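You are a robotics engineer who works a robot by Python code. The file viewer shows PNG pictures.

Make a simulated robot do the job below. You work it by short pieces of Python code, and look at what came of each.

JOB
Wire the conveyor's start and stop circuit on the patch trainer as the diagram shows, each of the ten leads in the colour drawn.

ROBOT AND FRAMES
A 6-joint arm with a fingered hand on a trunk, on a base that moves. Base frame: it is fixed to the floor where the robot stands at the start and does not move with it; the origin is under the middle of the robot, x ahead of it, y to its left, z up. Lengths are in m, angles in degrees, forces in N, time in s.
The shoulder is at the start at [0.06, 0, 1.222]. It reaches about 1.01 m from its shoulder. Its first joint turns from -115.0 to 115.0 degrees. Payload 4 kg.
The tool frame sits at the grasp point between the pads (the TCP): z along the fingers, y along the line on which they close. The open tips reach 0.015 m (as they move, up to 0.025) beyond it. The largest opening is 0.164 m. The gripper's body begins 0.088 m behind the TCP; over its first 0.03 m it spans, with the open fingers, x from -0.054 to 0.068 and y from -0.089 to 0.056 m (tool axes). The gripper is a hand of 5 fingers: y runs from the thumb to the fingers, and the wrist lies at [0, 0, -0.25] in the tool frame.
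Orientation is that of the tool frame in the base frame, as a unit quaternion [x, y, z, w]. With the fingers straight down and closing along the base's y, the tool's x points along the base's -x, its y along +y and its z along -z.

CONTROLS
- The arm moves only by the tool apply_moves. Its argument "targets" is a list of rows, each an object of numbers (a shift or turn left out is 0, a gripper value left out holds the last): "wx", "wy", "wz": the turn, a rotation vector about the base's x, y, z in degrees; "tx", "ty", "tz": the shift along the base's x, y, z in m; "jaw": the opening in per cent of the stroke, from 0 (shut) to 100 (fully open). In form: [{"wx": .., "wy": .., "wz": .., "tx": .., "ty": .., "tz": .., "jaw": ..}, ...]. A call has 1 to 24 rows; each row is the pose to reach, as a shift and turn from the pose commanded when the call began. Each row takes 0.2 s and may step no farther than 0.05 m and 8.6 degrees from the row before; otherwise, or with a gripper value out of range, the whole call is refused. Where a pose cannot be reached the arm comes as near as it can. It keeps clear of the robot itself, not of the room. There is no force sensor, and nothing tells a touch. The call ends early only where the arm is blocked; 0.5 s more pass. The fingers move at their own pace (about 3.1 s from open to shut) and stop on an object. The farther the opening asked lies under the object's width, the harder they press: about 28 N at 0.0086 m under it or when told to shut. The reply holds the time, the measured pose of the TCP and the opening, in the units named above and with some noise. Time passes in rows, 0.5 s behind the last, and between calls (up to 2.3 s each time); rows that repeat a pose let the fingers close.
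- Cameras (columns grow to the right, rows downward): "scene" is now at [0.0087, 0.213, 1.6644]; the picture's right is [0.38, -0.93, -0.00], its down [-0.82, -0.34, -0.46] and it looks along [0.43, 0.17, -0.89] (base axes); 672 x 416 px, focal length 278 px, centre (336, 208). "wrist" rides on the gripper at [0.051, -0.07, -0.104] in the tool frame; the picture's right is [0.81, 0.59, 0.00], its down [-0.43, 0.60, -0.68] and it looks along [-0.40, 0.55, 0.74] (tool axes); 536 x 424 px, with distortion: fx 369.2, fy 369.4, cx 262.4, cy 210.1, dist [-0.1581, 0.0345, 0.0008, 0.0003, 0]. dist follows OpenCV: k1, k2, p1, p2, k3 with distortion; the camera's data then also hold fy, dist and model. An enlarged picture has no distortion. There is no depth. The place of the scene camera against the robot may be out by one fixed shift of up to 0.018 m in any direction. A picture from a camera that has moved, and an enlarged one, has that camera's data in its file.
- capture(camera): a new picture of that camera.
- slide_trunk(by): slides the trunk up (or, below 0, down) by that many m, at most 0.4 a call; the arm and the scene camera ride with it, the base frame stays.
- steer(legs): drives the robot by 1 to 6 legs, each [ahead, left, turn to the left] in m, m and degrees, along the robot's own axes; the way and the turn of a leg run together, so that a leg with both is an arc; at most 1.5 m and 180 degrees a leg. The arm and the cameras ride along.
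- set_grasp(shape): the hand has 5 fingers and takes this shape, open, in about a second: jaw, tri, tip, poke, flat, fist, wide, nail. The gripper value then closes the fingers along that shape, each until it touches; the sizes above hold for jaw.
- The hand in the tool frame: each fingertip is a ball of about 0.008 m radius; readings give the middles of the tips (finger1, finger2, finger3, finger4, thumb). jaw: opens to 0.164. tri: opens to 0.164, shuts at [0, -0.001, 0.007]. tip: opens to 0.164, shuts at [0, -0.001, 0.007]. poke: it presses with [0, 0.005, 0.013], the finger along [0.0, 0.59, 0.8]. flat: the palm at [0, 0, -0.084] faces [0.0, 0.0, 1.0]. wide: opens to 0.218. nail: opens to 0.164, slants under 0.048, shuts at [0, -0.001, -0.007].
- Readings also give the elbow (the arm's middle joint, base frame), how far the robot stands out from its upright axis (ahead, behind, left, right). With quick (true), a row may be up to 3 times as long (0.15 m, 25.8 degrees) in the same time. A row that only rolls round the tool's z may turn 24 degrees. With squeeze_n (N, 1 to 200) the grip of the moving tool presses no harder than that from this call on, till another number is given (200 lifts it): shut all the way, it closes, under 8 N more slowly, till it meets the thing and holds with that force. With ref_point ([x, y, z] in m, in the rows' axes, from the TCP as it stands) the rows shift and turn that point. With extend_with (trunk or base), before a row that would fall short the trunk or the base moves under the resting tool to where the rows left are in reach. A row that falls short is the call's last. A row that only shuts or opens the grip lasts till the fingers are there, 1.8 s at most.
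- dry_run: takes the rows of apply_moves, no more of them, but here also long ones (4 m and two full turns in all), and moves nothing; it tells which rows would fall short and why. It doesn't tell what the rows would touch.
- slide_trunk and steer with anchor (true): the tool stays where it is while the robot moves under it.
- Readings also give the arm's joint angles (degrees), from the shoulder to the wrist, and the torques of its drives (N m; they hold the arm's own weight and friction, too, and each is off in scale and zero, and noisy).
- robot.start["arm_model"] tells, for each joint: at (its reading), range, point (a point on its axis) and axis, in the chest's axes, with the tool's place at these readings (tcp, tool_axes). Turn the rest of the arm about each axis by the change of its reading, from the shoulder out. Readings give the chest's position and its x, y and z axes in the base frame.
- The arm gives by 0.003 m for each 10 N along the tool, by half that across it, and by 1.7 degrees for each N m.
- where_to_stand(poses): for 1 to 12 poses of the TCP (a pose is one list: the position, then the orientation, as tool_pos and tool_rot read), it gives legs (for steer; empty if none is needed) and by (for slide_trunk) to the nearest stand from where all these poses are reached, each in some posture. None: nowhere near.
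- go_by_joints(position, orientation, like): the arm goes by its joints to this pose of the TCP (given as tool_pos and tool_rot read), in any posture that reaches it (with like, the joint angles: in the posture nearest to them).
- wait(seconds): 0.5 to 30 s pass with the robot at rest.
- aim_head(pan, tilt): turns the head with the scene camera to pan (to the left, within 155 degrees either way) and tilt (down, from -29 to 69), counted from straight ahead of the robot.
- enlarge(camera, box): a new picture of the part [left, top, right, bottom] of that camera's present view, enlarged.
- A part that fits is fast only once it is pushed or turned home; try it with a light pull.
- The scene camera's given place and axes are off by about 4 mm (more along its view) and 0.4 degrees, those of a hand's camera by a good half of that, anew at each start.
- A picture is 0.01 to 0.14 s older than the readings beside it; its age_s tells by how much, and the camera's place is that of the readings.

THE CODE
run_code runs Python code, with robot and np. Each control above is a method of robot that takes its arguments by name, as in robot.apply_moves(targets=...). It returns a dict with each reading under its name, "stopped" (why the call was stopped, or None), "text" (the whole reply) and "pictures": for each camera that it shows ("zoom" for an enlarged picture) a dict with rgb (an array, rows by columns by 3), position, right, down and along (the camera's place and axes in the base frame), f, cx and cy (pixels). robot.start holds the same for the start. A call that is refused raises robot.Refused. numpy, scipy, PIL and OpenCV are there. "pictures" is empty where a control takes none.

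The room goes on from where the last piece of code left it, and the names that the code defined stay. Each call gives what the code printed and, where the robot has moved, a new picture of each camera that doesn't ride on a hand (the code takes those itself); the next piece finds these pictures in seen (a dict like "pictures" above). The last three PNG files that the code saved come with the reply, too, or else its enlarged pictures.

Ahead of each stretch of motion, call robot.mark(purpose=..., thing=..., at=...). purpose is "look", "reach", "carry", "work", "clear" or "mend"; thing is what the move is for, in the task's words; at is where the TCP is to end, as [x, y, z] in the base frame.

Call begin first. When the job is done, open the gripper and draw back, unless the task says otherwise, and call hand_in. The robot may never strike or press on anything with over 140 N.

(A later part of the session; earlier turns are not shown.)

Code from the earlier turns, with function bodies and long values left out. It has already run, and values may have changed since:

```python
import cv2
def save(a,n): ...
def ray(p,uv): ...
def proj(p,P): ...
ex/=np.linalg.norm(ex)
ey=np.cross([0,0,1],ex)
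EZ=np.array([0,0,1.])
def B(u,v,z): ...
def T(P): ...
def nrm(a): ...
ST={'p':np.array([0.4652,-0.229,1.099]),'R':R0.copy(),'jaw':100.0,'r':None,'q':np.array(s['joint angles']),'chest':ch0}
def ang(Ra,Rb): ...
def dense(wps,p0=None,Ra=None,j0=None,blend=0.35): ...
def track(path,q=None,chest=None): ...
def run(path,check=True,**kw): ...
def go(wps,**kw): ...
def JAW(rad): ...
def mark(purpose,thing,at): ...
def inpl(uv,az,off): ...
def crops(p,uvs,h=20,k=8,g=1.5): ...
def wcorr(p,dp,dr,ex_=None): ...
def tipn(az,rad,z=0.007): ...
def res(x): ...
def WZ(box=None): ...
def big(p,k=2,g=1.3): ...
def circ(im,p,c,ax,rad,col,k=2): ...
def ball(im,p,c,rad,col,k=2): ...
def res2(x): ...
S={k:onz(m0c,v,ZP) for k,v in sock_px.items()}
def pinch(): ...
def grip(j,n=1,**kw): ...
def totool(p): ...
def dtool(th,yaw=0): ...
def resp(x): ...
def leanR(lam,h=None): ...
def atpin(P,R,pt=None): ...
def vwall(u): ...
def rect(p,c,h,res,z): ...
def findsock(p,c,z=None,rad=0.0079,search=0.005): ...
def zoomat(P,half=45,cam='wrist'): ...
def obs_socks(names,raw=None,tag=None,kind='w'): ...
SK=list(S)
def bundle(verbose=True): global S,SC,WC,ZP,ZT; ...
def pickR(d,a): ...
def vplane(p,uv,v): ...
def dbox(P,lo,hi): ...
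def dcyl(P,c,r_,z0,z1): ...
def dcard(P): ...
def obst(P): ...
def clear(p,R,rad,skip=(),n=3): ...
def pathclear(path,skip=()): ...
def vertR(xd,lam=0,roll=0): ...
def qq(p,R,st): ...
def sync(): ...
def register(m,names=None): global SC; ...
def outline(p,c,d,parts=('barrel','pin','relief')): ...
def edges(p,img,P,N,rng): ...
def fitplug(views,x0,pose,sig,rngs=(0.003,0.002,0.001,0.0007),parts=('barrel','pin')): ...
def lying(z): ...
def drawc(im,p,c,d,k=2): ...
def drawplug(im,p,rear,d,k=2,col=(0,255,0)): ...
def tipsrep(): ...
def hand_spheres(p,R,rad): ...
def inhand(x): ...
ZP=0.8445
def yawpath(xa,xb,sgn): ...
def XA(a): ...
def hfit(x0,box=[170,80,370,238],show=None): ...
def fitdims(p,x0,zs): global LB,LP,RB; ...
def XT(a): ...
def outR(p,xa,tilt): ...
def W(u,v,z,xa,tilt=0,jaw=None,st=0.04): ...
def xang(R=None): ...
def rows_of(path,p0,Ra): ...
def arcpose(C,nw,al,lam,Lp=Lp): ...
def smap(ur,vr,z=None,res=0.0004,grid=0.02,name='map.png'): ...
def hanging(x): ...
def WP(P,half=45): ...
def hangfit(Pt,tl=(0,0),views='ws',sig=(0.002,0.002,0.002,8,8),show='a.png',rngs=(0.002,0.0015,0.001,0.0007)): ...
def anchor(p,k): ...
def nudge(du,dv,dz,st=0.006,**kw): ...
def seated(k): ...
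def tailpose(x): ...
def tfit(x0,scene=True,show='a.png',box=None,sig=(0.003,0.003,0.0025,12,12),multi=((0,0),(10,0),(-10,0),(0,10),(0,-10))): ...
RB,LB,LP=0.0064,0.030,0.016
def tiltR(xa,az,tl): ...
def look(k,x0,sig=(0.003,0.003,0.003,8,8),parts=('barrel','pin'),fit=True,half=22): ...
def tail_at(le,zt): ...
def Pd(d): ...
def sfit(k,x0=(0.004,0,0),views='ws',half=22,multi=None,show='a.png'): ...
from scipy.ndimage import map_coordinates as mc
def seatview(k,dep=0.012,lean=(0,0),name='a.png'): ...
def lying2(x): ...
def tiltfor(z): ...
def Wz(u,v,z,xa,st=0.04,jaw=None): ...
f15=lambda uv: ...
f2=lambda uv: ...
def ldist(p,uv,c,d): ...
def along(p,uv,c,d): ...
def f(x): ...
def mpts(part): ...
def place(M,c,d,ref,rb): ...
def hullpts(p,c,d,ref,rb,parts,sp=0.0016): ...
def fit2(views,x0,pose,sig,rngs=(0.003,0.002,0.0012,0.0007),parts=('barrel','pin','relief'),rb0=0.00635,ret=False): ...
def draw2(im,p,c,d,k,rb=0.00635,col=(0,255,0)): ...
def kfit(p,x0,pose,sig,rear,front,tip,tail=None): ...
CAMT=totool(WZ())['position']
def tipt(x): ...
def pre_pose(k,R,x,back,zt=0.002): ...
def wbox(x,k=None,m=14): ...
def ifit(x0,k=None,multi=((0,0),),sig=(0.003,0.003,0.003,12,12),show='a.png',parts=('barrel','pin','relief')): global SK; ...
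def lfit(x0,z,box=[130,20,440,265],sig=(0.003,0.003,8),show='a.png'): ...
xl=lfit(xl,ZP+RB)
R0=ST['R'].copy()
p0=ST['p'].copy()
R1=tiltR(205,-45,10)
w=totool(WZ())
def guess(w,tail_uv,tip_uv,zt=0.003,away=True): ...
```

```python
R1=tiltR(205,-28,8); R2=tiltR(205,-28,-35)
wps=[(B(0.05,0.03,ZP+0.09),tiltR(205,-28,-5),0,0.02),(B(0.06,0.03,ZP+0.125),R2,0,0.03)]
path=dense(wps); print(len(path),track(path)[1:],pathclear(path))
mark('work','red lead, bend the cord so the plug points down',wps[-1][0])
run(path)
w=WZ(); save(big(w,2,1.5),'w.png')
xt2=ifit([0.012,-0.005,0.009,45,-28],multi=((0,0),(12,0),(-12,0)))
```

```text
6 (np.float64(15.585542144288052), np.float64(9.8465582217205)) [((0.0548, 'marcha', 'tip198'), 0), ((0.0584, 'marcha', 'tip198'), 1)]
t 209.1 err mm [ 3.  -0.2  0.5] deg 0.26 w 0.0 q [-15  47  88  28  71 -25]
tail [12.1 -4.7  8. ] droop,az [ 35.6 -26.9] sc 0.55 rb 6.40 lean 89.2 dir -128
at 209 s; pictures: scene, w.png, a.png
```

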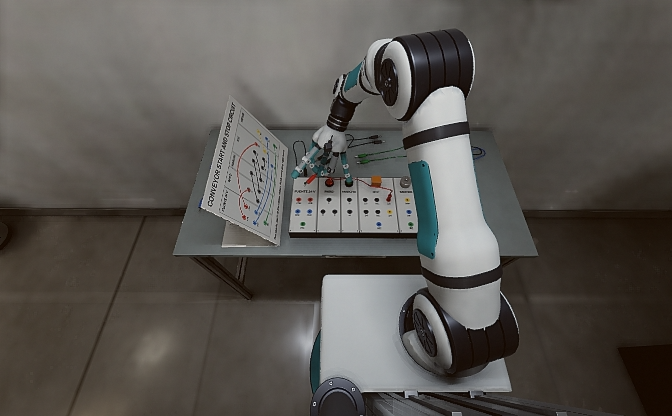

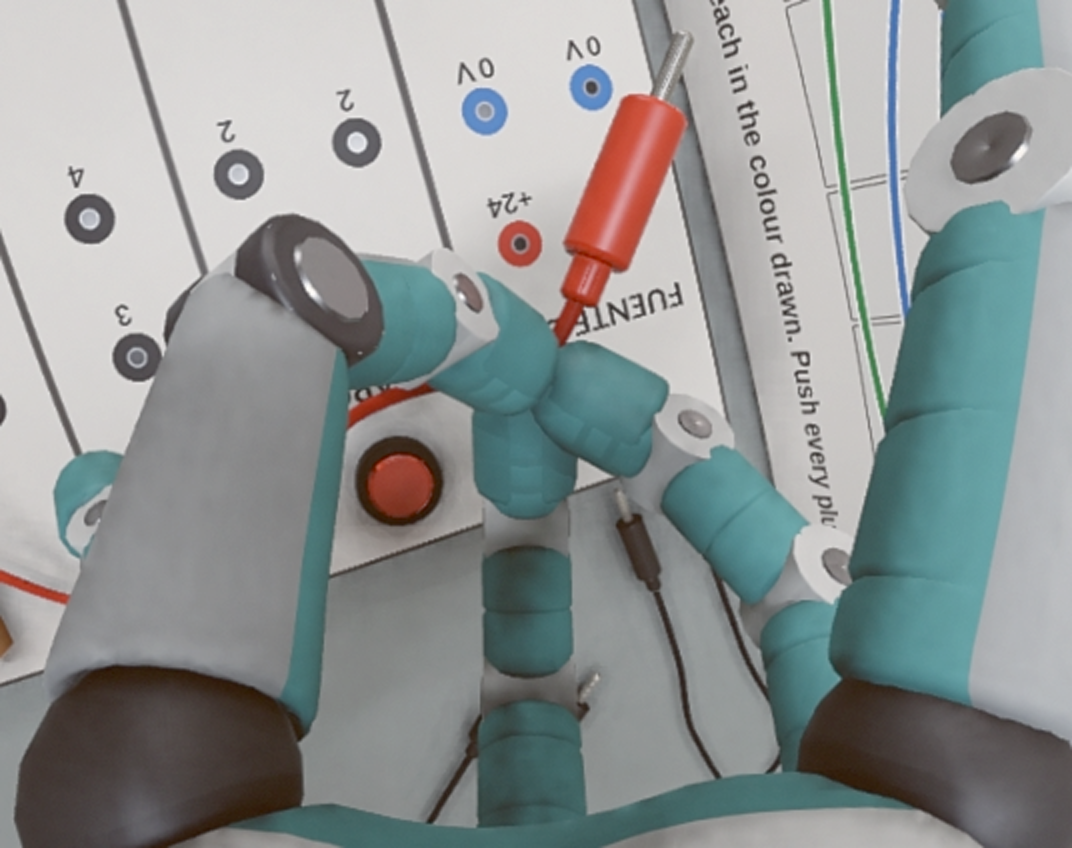

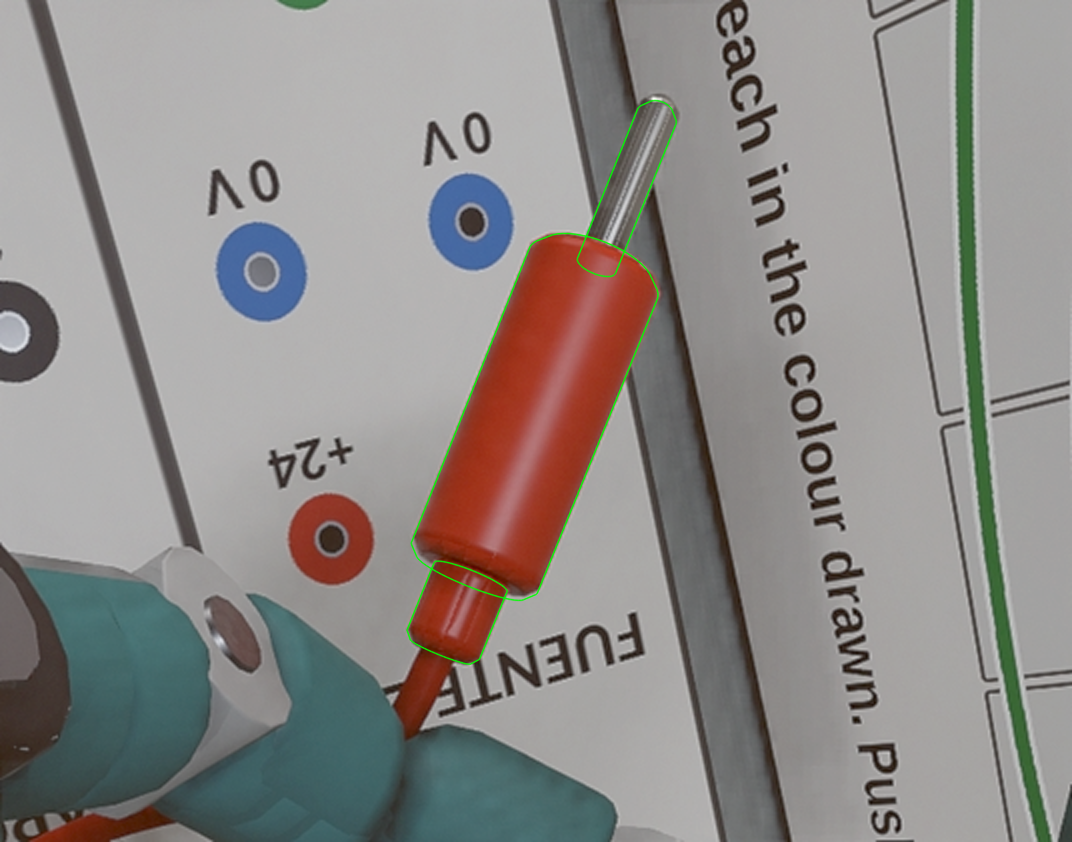

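```python
xt=np.array([0.0125,-0.005,0.008,31,-27]); R1=tiltR(205,-27,16); P1=pre_pose('+24R',R1,xt,0.012)
print(T(P1),clear(pre_pose('+24R',R1,xt,-0.002),R1,0.008))
path=dense([(P1+0.03*EZ,tiltR(205,-27,0),0,0.025),(P1,R1,0,0.012)]); print(pathclear(path))
mark('carry','red lead, second plug',P1)
run(path)
xt=ifit(xt,'+24R',multi=((0,0),(8,0),(-8,0)))
```

```text
[0.0574 0.0363 0.9064] [(0.0103, 'box', 'tip-18'), (0.0301, 'paro', 'tip126'), (0.0399, 'marcha', 'tip198')]
[((0.0225, 'box', 'tip-18'), 7), ((0.0384, 'box', 'tip-18'), 6)]
t 211.3 err mm [ 2.2 -0.9 -0.1] deg 0.26 w 0.0 q [-34  39 108 -30  31  36]
tail [13.1 -3.3 11.2] droop,az [ 24.7 -30.3] sc 0.58 rb 6.26 lean 49.4 dir -124
 sock off [-1.6  1. ] r 8.03 ok 0.88 | tip-sock [  2.6 -10.4  13.6] ray hit-sock [ 2.6 -4. ] tcp-sock [33.2 27.8 61.8]
at 211 s; pictures: scene, a.png
```

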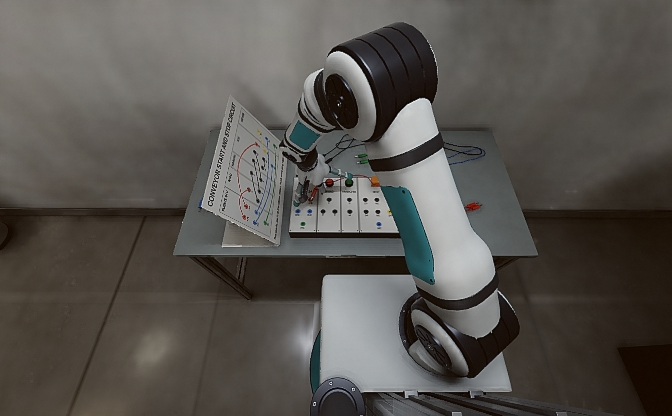

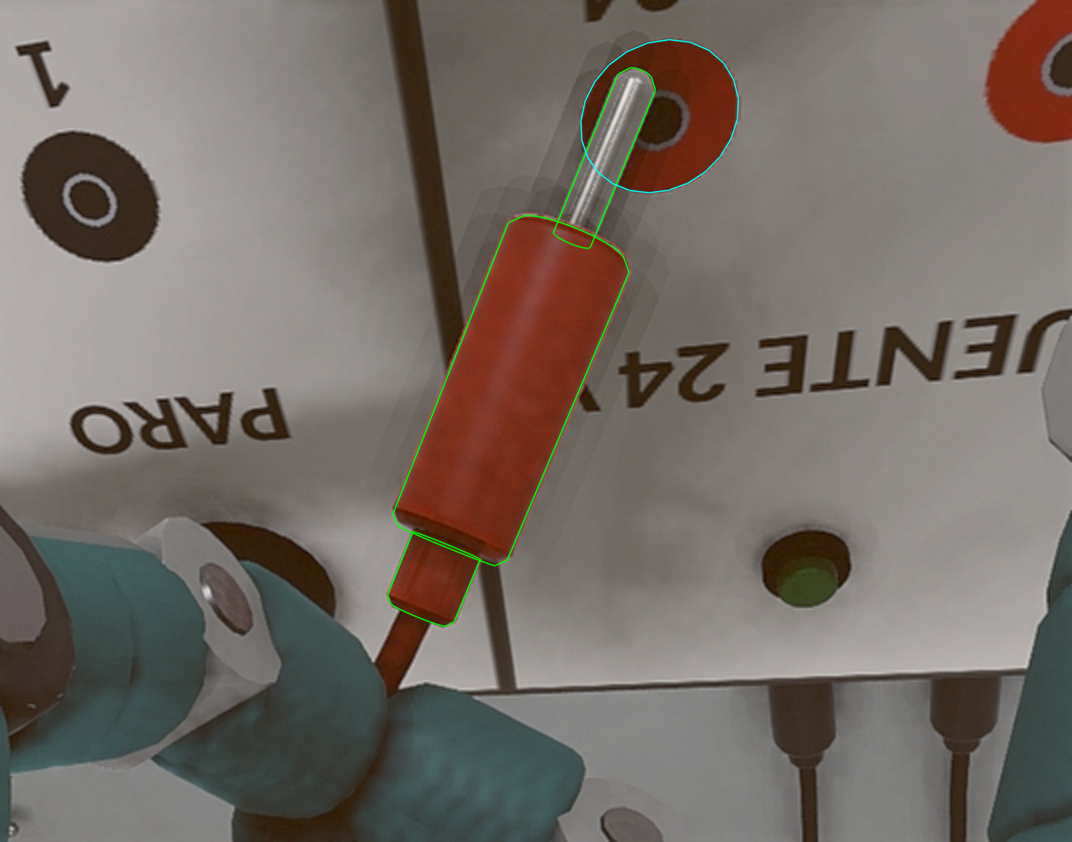

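```python
mark('work','red plug into the right +24 socket',ST['p']-0.014*EZ+0.012*ey)
nudge(-2.2,11.6,-13.5,st=0.006)
xt=ifit(xt,'+24R',multi=((0,0),(-6,0)))
```

```text
t 212.5 err mm [ 1.  -0.6  0.4] deg 0.44 w 0.0 q [-34  42 105 -30  31  35]
tail [13.7 -5.4 11.5] droop,az [ 28.7 -28.9] sc 0.59 rb 6.28 lean 45.4 dir -126
 sock off [-1.4 -0.3] r 8.02 ok 0.65 | tip-sock [-0.1  3.5 -2.8] ray hit-sock [-0.1  1.2] tcp-sock [29.7 41.1 48.8]
at 212 s; pictures: scene, a.png
```

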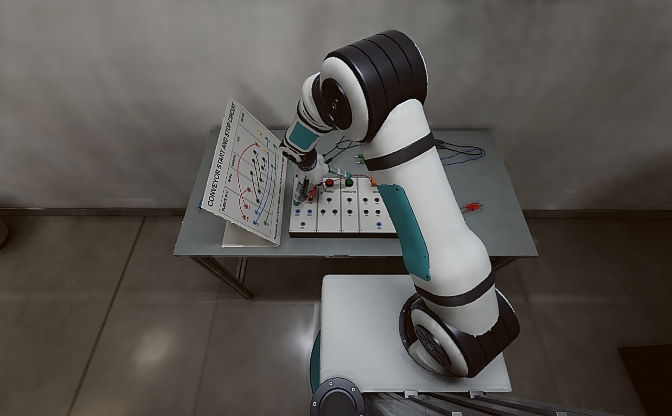

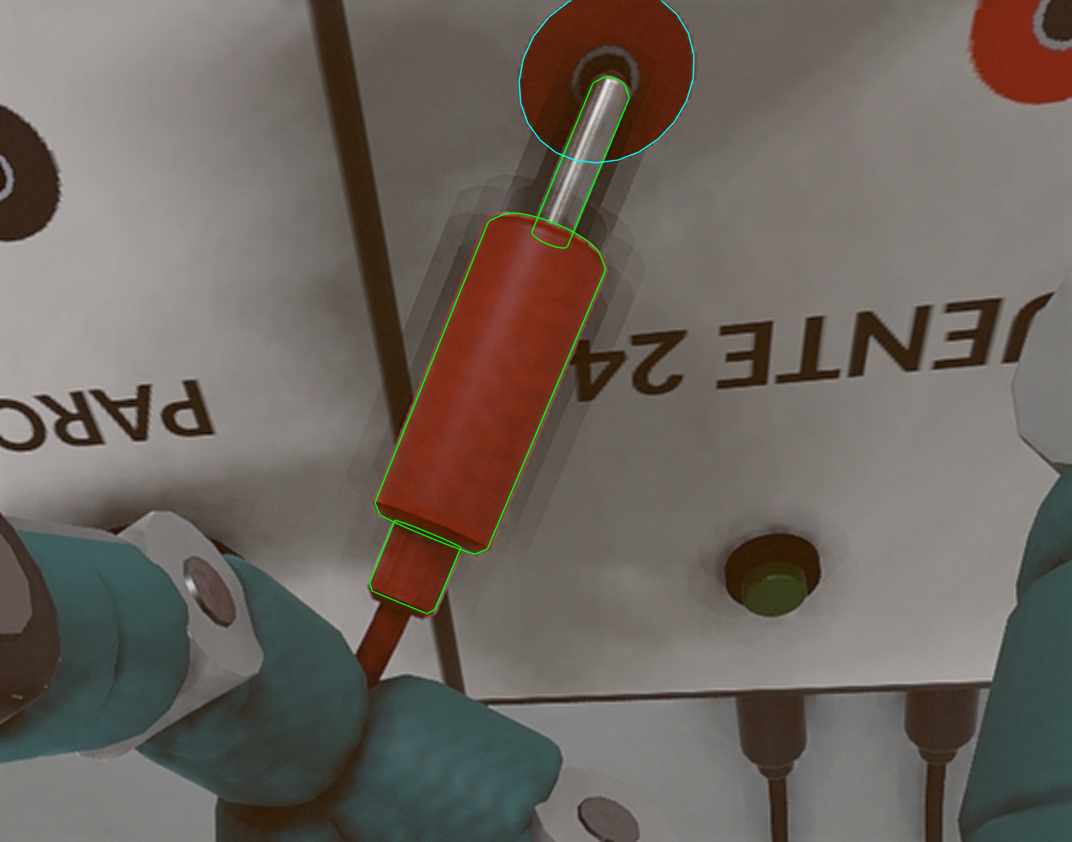

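```python
def hinge_t(x): c,d=tailpose(x); return c-0.0153*d
def swing_wps(x,leans,zts,Rs,st=0.005,ht=None):
    """keep the plug's rear on an arc about the socket; SK = socket as the wrist camera sees it"""
    c,d=tailpose(x); dw=ST['Rm']@d; h=-nrm(dw*[1,1,0]); ht=hinge_t(x) if ht is None else ht; off=ST['p']-ST['pm']
    return [(SK+0.0443*(np.sin(np.radians(le))*h+np.cos(np.radians(le))*EZ)+zt*EZ-R@ht+off,R,None,st) for le,zt,R in zip(leans,zts,Rs)]
x_=xt.copy(); t=tipt(xt); x_[:3]-=0.003*nrm(t-CAMT)
wps=swing_wps(x_,(45,36,28,21),(-0.0005,-0.0015,-0.002,-0.003),[tiltR(205,-27,a) for a in(16,16,15,14)],st=0.004)
print([np.round(1000*(T(w[0])-T(ST['p'])),1) for w in wps])
```

```text
[array([-0.2, -2.2, -0.1]), array([-3.3, -6.5,  3.4]), array([ -6.2, -10.4,   5.9]), array([ -8.9, -14.2,   6.8])]
at 212 s; pictures: none, as the robot has not moved
```

```python
wps[0]=(wps[0][0]-0.001*EZ,)+wps[0][1:]
go(wps)
xt2=ifit([0.012,-0.005,0.009,55,-28],'+24R',multi=((0,0),(-12,0),(-24,0)),parts=('barrel','relief'))
```

```text
t 213.9 err mm [ 2.6 -0.2  0.8] deg 0.36 w 0.0 q [-35  40 106 -26  31  33]
tail [14.7 -6.6  7.7] droop,az [ 49.5 -28.7] sc 0.58 rb 6.29 lean 26.4 dir -126
 sock off [-1.  -1.7] r 8.04 ok 0.79 | tip-sock [-0.8 -0.3 -2. ] ray hit-sock [-1.  -2.2] tcp-sock [22.  28.7 56. ]
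at 214 s; pictures: scene, a.png
```

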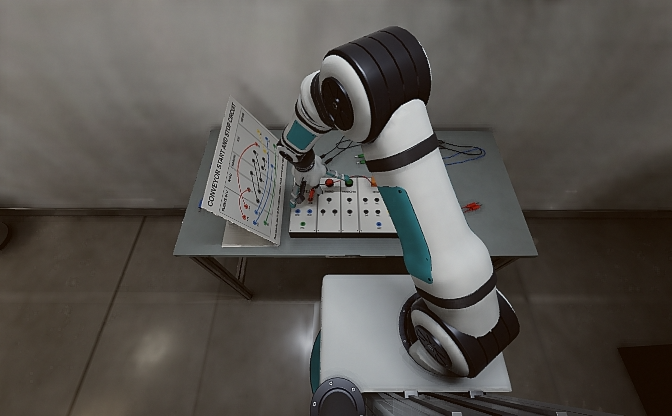

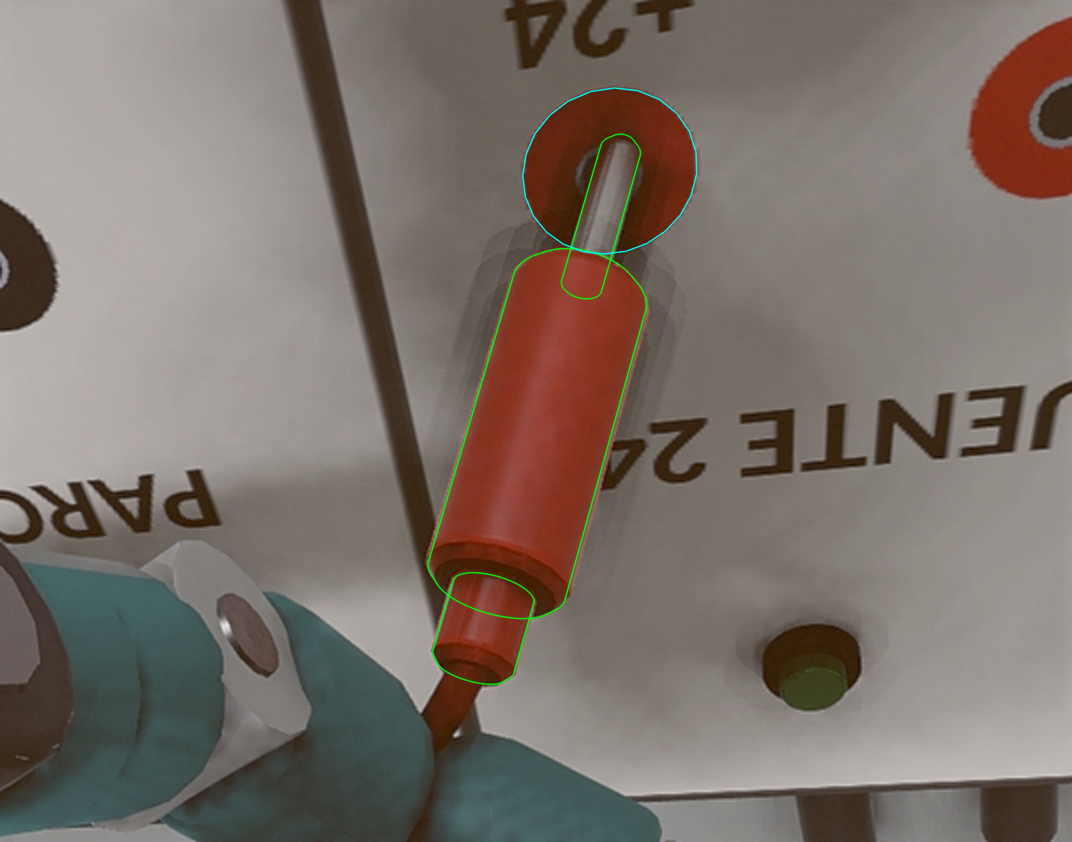

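```python
xt=xt2
wps=swing_wps(xt,(18,10,2),(-0.0035,-0.0045,-0.006),[tiltR(205,-27,a) for a in(13,11,9)],st=0.004)
print([np.round(1000*(T(w[0])-T(ST['p'])),1) for w in wps])
go(wps)
xt2=ifit([0.016,-0.007,0.006,76,-28],'+24R',multi=((0,0),(-10,0),(10,0)),parts=('barrel','relief'))
```

```text
[array([-2.6, -4.2,  0.6]), array([-5.8, -8.6,  0.5]), array([ -9. , -13.1,  -1. ])]
t 215.4 err mm [ 0.6 -0.8  1.8] deg 0.39 w 0.0 q [-34  40 107 -16  32  24]
tail [11.9 -7.3  7.6] droop,az [ 77. -20.] sc 0.58 rb 6.31 lean 4.2 dir -150
 sock off [-0.4 -0.2] r 8.07 ok 0.71 | tip-sock [ 0.1  1.2 -5.5] ray hit-sock [-0.4 -2.8] tcp-sock [10.4 13.6 56. ]
at 216 s; pictures: scene, a.png
```

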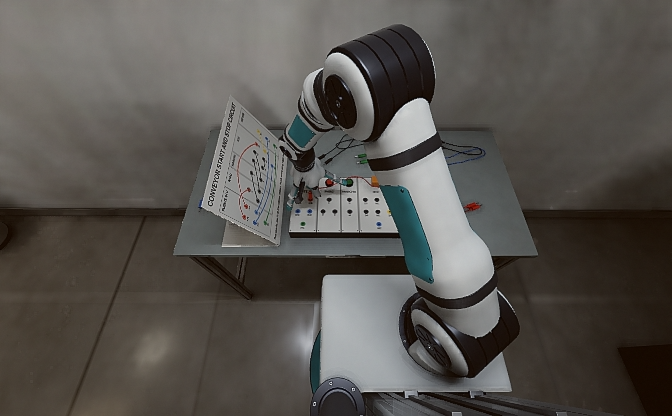

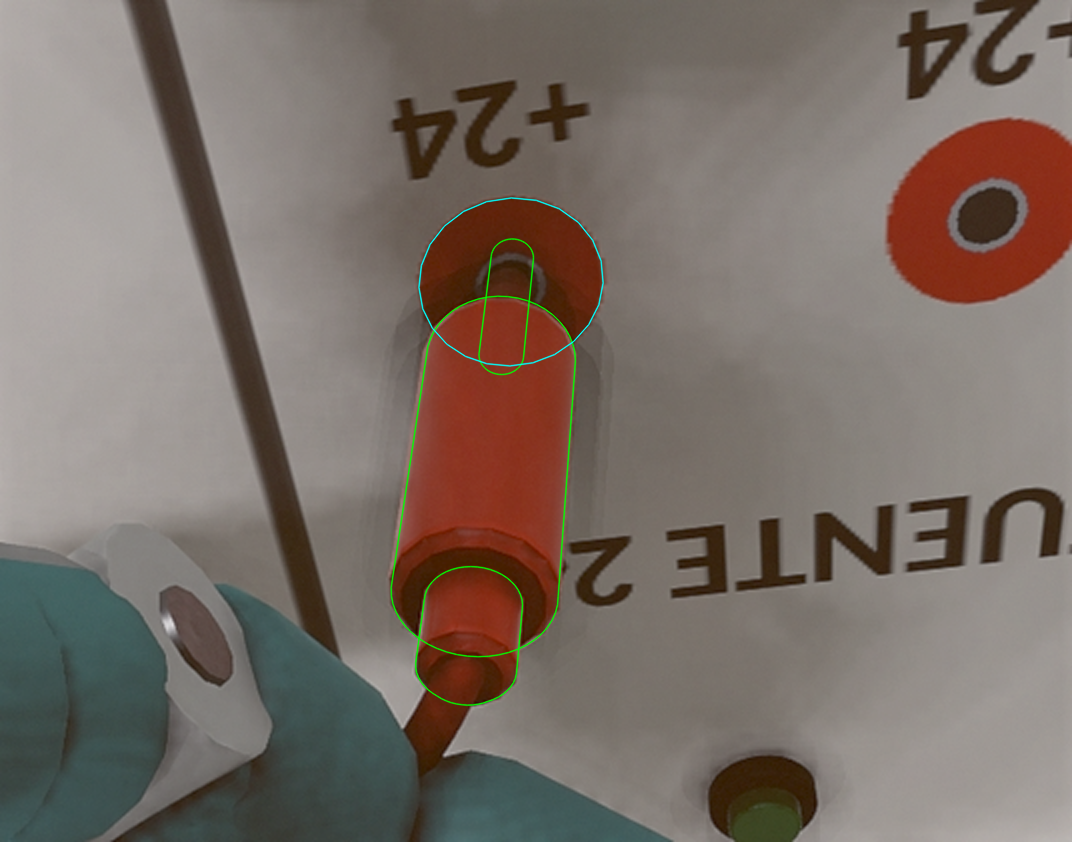

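```python
xt=xt2
nudge(-0.8,-0.5,-5,st=0.003)
xt2=ifit(xt,'+24R',multi=((0,0),(8,0)),parts=('barrel','relief')); tipsrep()
```

```text
t 216.5 err mm [ 2.2 -2.6  1.3] deg 0.42 w 0.0 q [-34  41 106 -17  31  24]
tail [12.4 -3.6  3.5] droop,az [ 79.1 -21.8] sc 0.56 rb 6.42 lean 2.2 dir -158
 sock off [-0.8  0.5] r 8.06 ok 0.71 | tip-sock [ 0.3  1.9 -6.8] ray hit-sock [-0.4 -3.1] tcp-sock [11.5 10.5 50.5]
tips r [101.6   5.2   6.8 102.6   7.7] az [ -18.3   45.8  140.9 -162.   -89.3] z [ 2.5 -4.3 -3.   0.5 -5.6] tcp [0.0386 0.0176 0.895 ] tq [-0.73, -28.36, -0.15, -6.2]
at 216 s; pictures: scene, a.png
```

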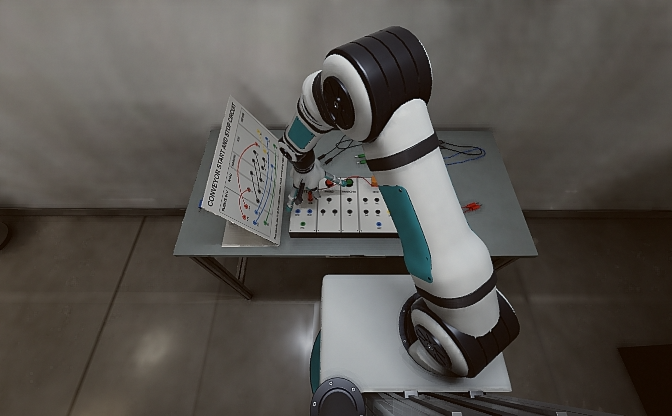

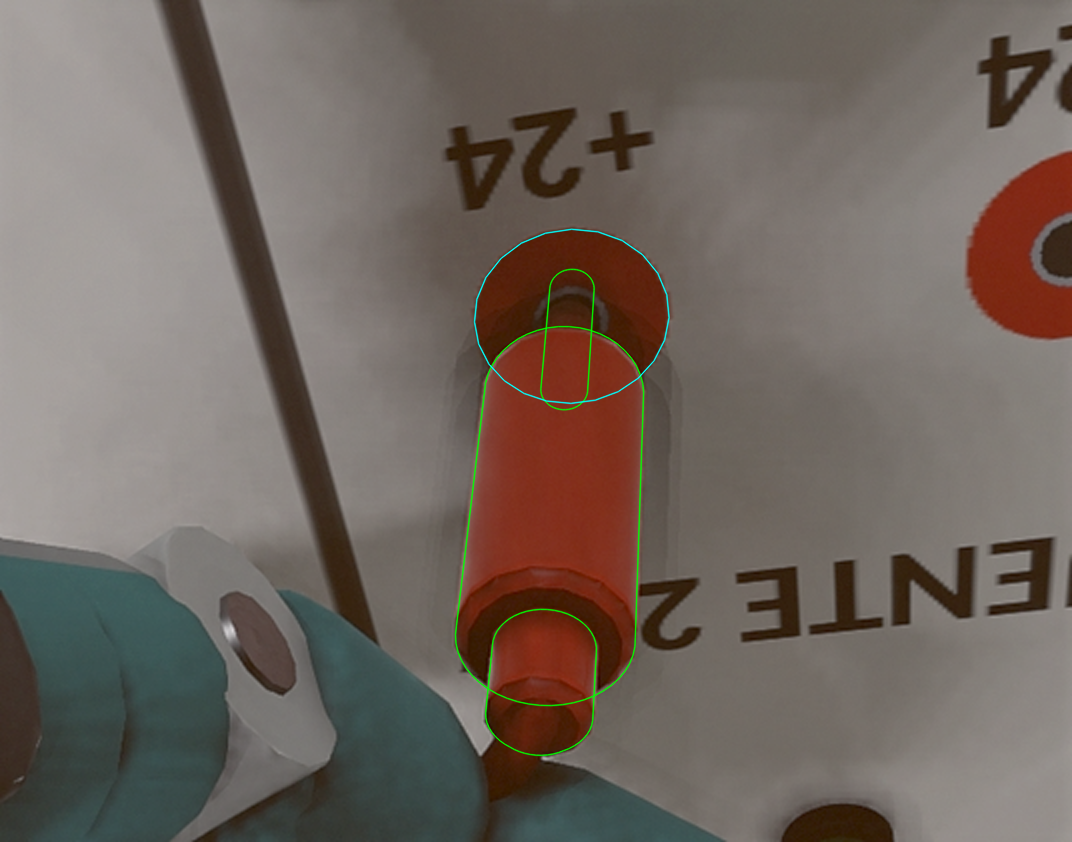

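```python
xt=xt2
go([(ST['p']+0.001*(-5*ex-3.5*ey-6*EZ),tiltR(205,-27,7),None,0.003)])
xt2=ifit([0.007,-0.001,-0.002,83,-22],'+24R',multi=((0,0),(8,0)),parts=('barrel','relief')); tipsrep()
```

```text
t 217.5 err mm [ 2.1 -1.  -0.1] deg 0.43 w 0.0 q [-34  42 106 -13  31  21]
tail [11.1 -5.7 -5. ] droop,az [ 83.8 -49.4] sc 0.50 rb 6.56 lean 2.8 dir -6
 sock off [ 0.1 -0.8] r 8.08 ok 0.67 | tip-sock [-0.1 -0.4 -5.5] ray hit-sock [-0.8 -4.7] tcp-sock [ 5.5 10.  43.1]
tips r [101.6   6.6   6.8 102.6   7.7] az [ -18.3   32.   140.9 -162.   -89.3] z [ 2.5 -3.8 -3.   0.5 -5.6] tcp [0.0335 0.0157 0.8876] tq [-0.59, -30.82, -0.43, -6.14]
at 217 s; pictures: scene, a.png
```

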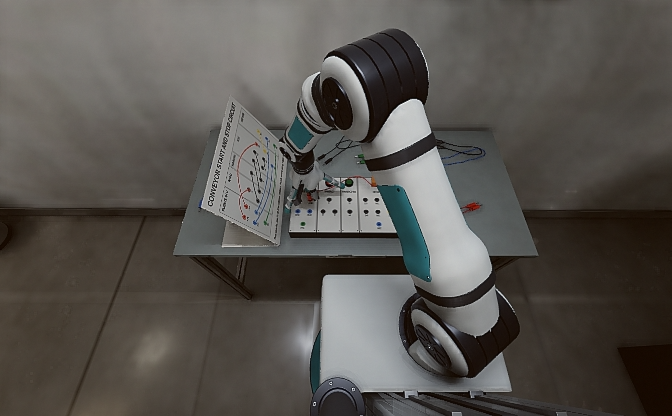

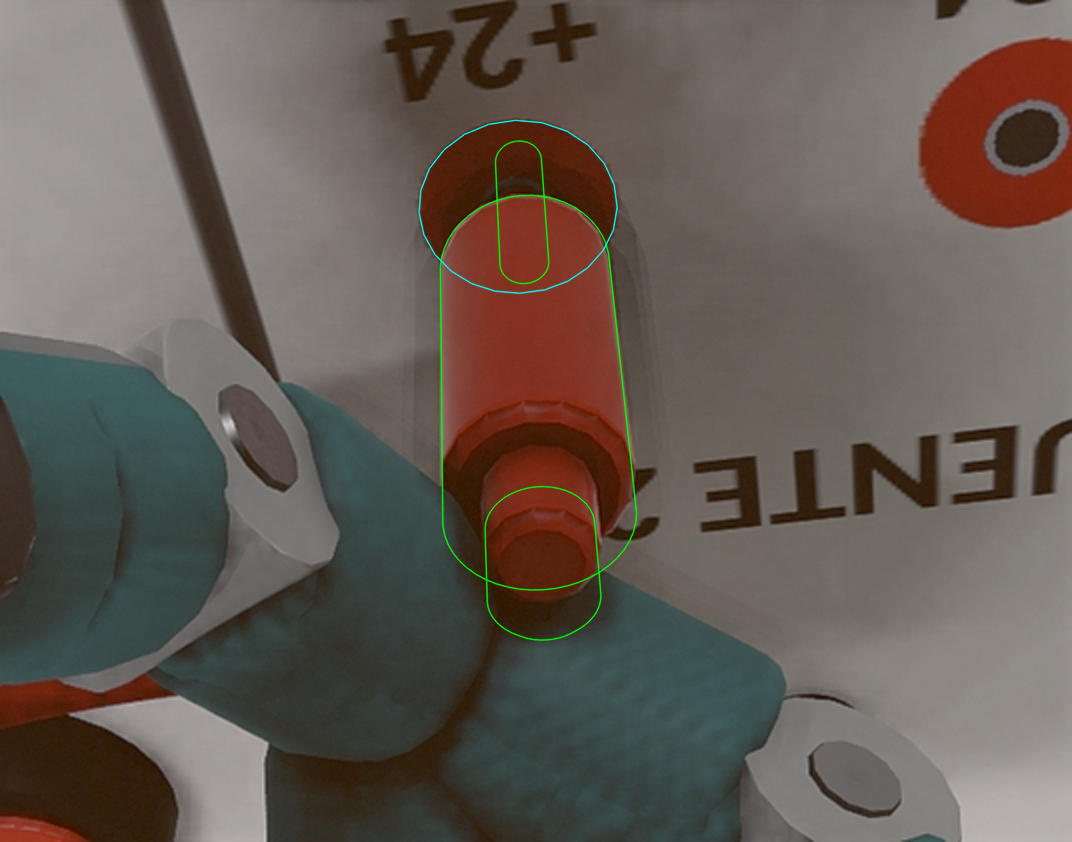

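```python
go([(ST['p']+0.001*(1.2*ex+1.5*ey-3*EZ),ST['R'],None,0.003),(ST['p']+0.001*(1.4*ex+1.8*ey-11*EZ),ST['R'],None,0.003)])
tipsrep(); print(1000*(T(ST['pm'])-T(S['+24R'])))
seatview('+24R',0.014)
```

```text
t 218.6 err mm [ 2.3 -0.5  1.4] deg 0.38 w 0.0 q [-34  43 105 -13  30  21]
tips r [101.6   6.6   6.8 102.6   7.7] az [ -18.3   32.   140.9 -162.   -89.3] z [ 2.5 -3.8 -3.   0.5 -5.6] tcp [0.0351 0.018  0.8781] tq [-0.92, -28.12, -0.32, -5.76]
[ 7.239  11.4496 33.6   ]
at 219 s; pictures: scene, a.png
```

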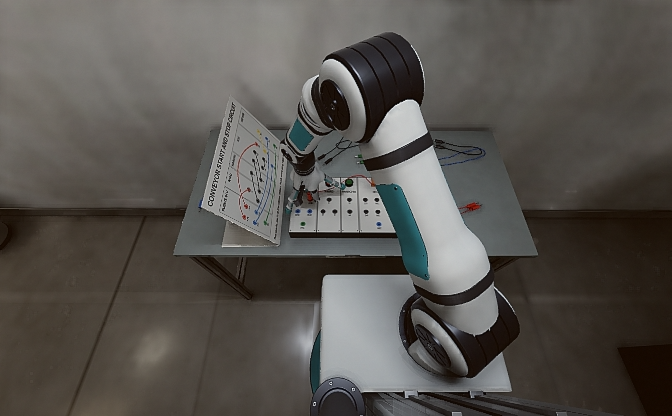

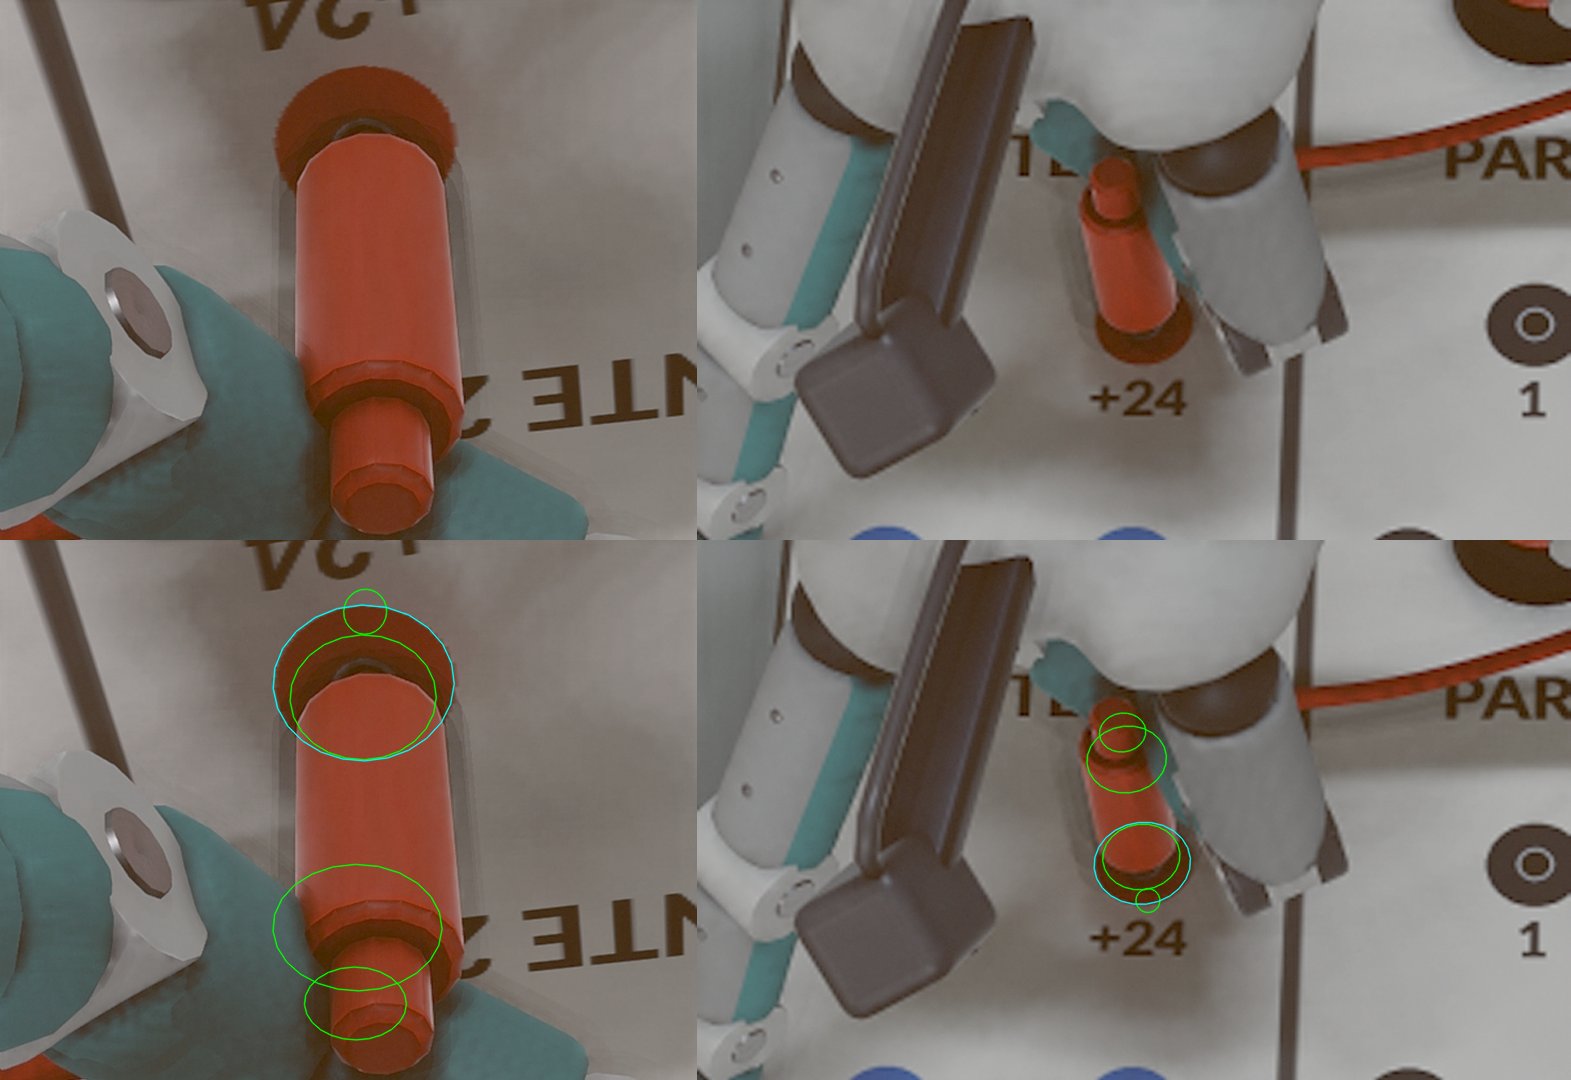

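```python
w=WZ(); P,rad,e,ok=findsock(w,S['+24R']); print(1000*(T(P)-T(S['+24R'])),rad,ok)
off=ST['p']-ST['pm']; off[2]=0
p0=ST['p'].copy(); R0=ST['R'].copy(); Rv=vertR(XT(205)); Pn=(P+SK)/2+off+0.043*EZ
mark('reach','red plug in the right +24 socket, by its neck',Pn)
path=[(p0+0.004*EZ,R0,0),(p0+0.006*EZ,R0,JAW(0.019))]
run(path); HOLD=False
go([(Pn,Rv,None,0.006)]); tipsrep()
w=WP(S['+24R']+0.025*EZ,80); save(big(w,1.7,1.6),'a.png')
```

```text
[-1.2543 -0.5879  0.    ] 0.007950782876850401 0.6527777777777778
t 219.4 err mm [ 1.9  0.4 -1.2] deg 0.35 w 0.017 q [-34  42 105 -13  31  21]
t 220.5 err mm [ 2.2 -0.5 -0.4] deg 0.50 w 0.0218 q [-32  42 104   0  34   8]
tips r [119.1  19.6  20.4 119.   19.2] az [ -17.8   56.5  126.8 -162.3  -88.2] z [-11.8  -6.7  -7.3 -11.3  -6.7] tcp [0.0271 0.0059 0.8871] tq [-1.05, -29.95, -0.18, -6.53]
at 220 s; pictures: scene, a.png
```

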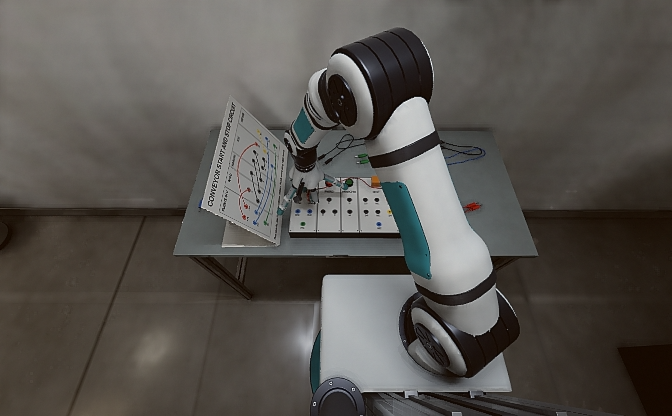

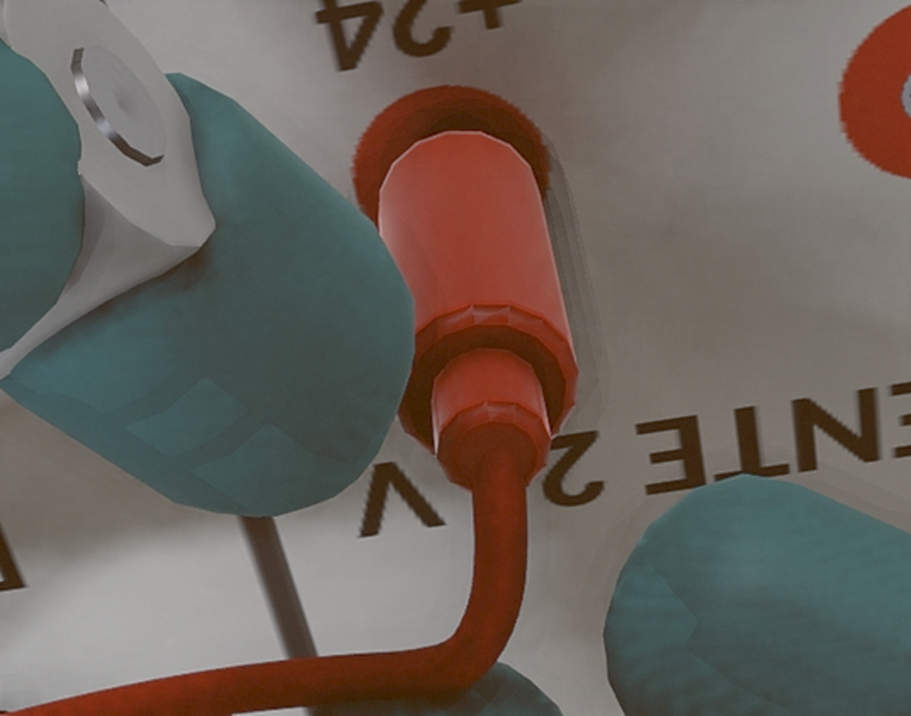

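```python
p0=ST['p'].copy(); R0=ST['R'].copy()
run([(p0,R0,0)],squeeze_n=15); HOLD=True; tipsrep()
w=WP(S['+24R']+0.025*EZ,80); a=big(w,1.4,1.6)
mark('work','red plug into the right +24 socket',p0-0.012*EZ)
nudge(0,0,-11,st=0.004); tipsrep()
w=WP(S['+24R']+0.025*EZ,80); save(np.hstack([a,big(w,1.4,1.6)]),'a.png')
```

```text
t 221.8 err mm [ 2.4 -0.4 -0. ] deg 0.50 w 0.0019 q [-32  42 104   0  34   8]
tips r [115.8  10.6   8.2 114.9   9. ] az [ -18.3   68.5  139.5 -162.3  -93.2] z [-8.5 -6.  -8.8 -7.9 -6.9] tcp [0.0274 0.006  0.8875] tq [-1.61, -28.62, -0.21, -5.39]
t 222.8 err mm [ 1.7 -1.3  8.2] deg 0.35 w 0.0032 q [-32  43 104   0  33   8]
tips r [105.5  11.6   8.   94.7   8.3] az [ -17.9   74.5  136.5 -162.3  -83.8] z [ -0.4  -5.9 -10.9   4.3  -8.9] tcp [0.0267 0.0051 0.8847] tq [-1.57, -17.01, -0.29, -1.08]
at 223 s; pictures: scene, a.png
```

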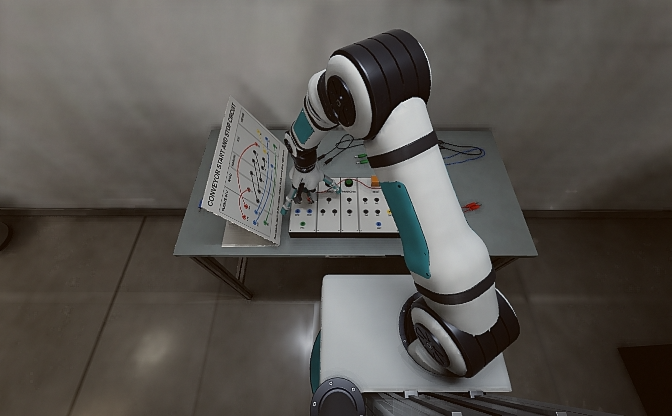

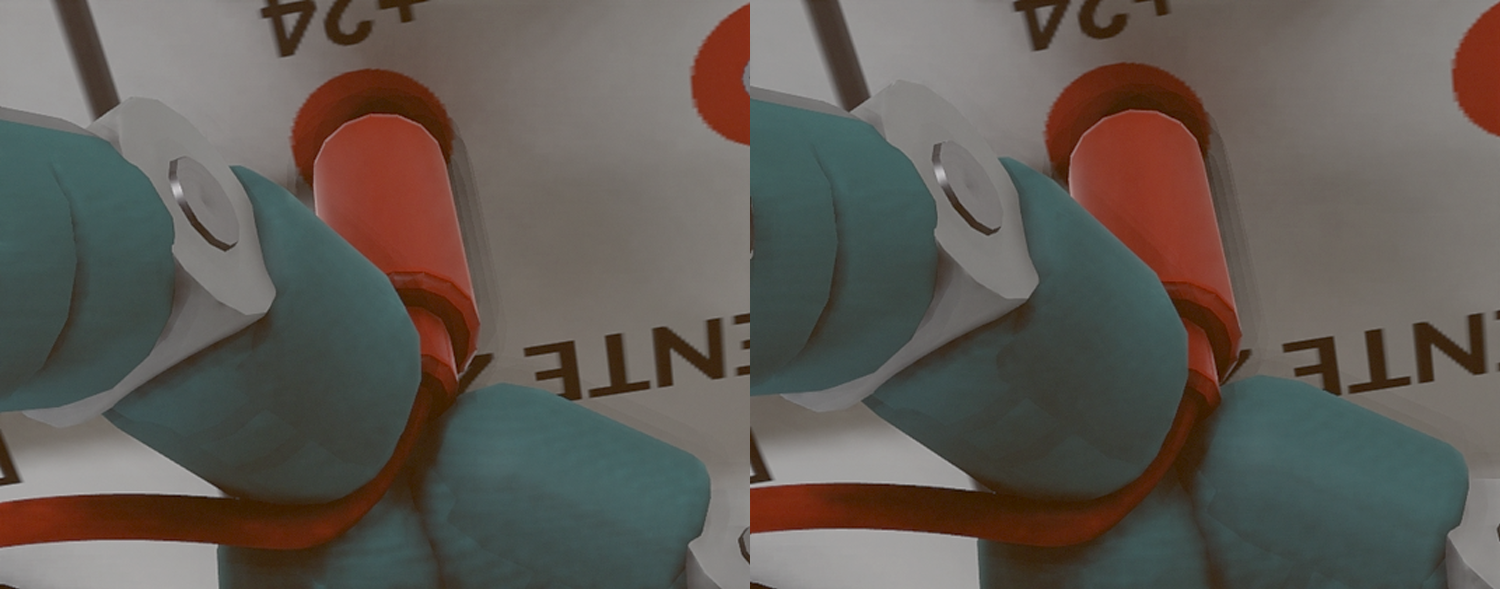

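```python
nudge(0,0,6.5,st=0.004)
def sview(k,half=70):
    w=WP(S[k]+0.017*EZ,half); P,rad,e,ok=findsock(w,S[k],search=0.004); return w,P,rad,ok
def seatedP(P):
    def f(x):
        d=nrm(np.tan(np.radians(x[1]))*ex+np.tan(np.radians(x[2]))*ey-EZ); return P-0.003*EZ+(x[0]-0.003-0.0307)*d,d
    return f
def sfit2(k,x0=(0.008,0,0),show='a.png',half=70):
    global SK
    w,P,rad,ok=sview(k,half); SK=P; pose=seatedP(P); im=cv2.GaussianBlur(np.sqrt(w['rgb'].astype(np.float32)),(0,0),1.0); rb=0.00635
    def pts(x):
        c,d=pose(x); vw=nrm(c-w['position']); n=nrm(np.cross(d,vw)); m=np.cross(n,d); m=-m*np.sign(m@vw); A=[];N=[]
        for a in np.radians(np.linspace(-60,60,13)):
            q=np.cos(a)*m+np.sin(a)*n
            A+=[c+0.0146*d+rb*q,c-0.0144*d+rb*q]; N+=[q+d,q+d]
            if abs(a)<0.9: A+=[c-0.0221*d+0.0037*q]; N+=[q+d]
        for s_ in(1,-1):
            for t in np.linspace(-0.013,0.013,8): A.append(c+t*d+s_*rb*n); N.append(s_*n)
        A=np.array(A); N=np.array(N); return proj(w,A+0.00025*N),proj(w,A-0.00025*N)
    def score(x):
        a,b=pts(x); g=lambda uv:np.stack([mc(im[...,i],[uv[:,1],uv[:,0]],order=1,mode='nearest') for i in range(3)],1)
        return np.sqrt(np.minimum(np.linalg.norm(g(a)-g(b),axis=1),2.5)).mean()
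    G=[(score([dp,a,b]),dp,a,b) for dp in np.arange(0.004,0.0171,0.001) for a in np.arange(-10,10.1,1.25) for b in np.arange(-10,10.1,1.25)]
    G.sort(reverse=True); best=None
    from scipy.optimize import minimize
    for g in G[:5]:
        so=minimize(lambda y:-score([y[0]/1000,y[1],y[2]]),[g[1]*1000,g[2],g[3]],method='Nelder-Mead',options=dict(initial_simplex=np.array([g[1]*1000,g[2],g[3]])+np.r_[np.zeros((1,3)),0.6*np.eye(3)],xatol=0.05,fatol=1e-3))
        if best is None or so.fun<best.fun: best=so
    x=best.x*[0.001,1,1]; c,d=pose(x); o=big(w,1.7,1.7); o0=o.copy(); draw2(o,w,c,d,1.7); circ(o,w,c-0.0144*d,d,rb,(255,255,0),1.7); circ(o,w,P,EZ,0.008,(0,255,255),1.7)
    if show: save(np.hstack([o0[:,130:-130],o[:,130:-130]]),show)
    print('depth %.1f'%(x[0]*1000),'lean',np.round(x[1:],1),'sc %.2f'%-best.fun,'r %.2f ok %.2f'%(rad*1000,ok),'| rear-sock',np.round(1000*(T(c-0.0153*d)-T(P)),1),'tcp-sock',np.round(1000*(T(ST['pm'])-T(P)),1),'neck in tool',np.round(1000*ST['Rm'].T@(c-0.019*d-ST['pm']),1))
    return x
import time; t0=time.time(); xs=sfit2('+24R'); print(time.time()-t0); tipsrep()
```

```text
t 223.3 err mm [ 1.8 -1.3  2.1] deg 0.31 w 0.0029 q [-32  42 104   0  33   7]
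depth 10.3 lean [4.6 1.6] sc 1.09 r 8.08 ok 0.67 | rear-sock [-3.1 -1.1 35.6] tcp-sock [-0.5 -0.7 40.6] neck in tool [2.8 0.7 1.3]
10.689661741256714
tips r [105.5  11.6   8.3  93.9   8.3] az [ -17.9   74.5  141.9 -162.1  -83.8] z [ -0.4  -5.9 -10.    4.4  -8.9] tcp [0.0268 0.005  0.8851] tq [-2.08, -25.44, -0.16, -3.86]
at 223 s; pictures: scene, a.png
```

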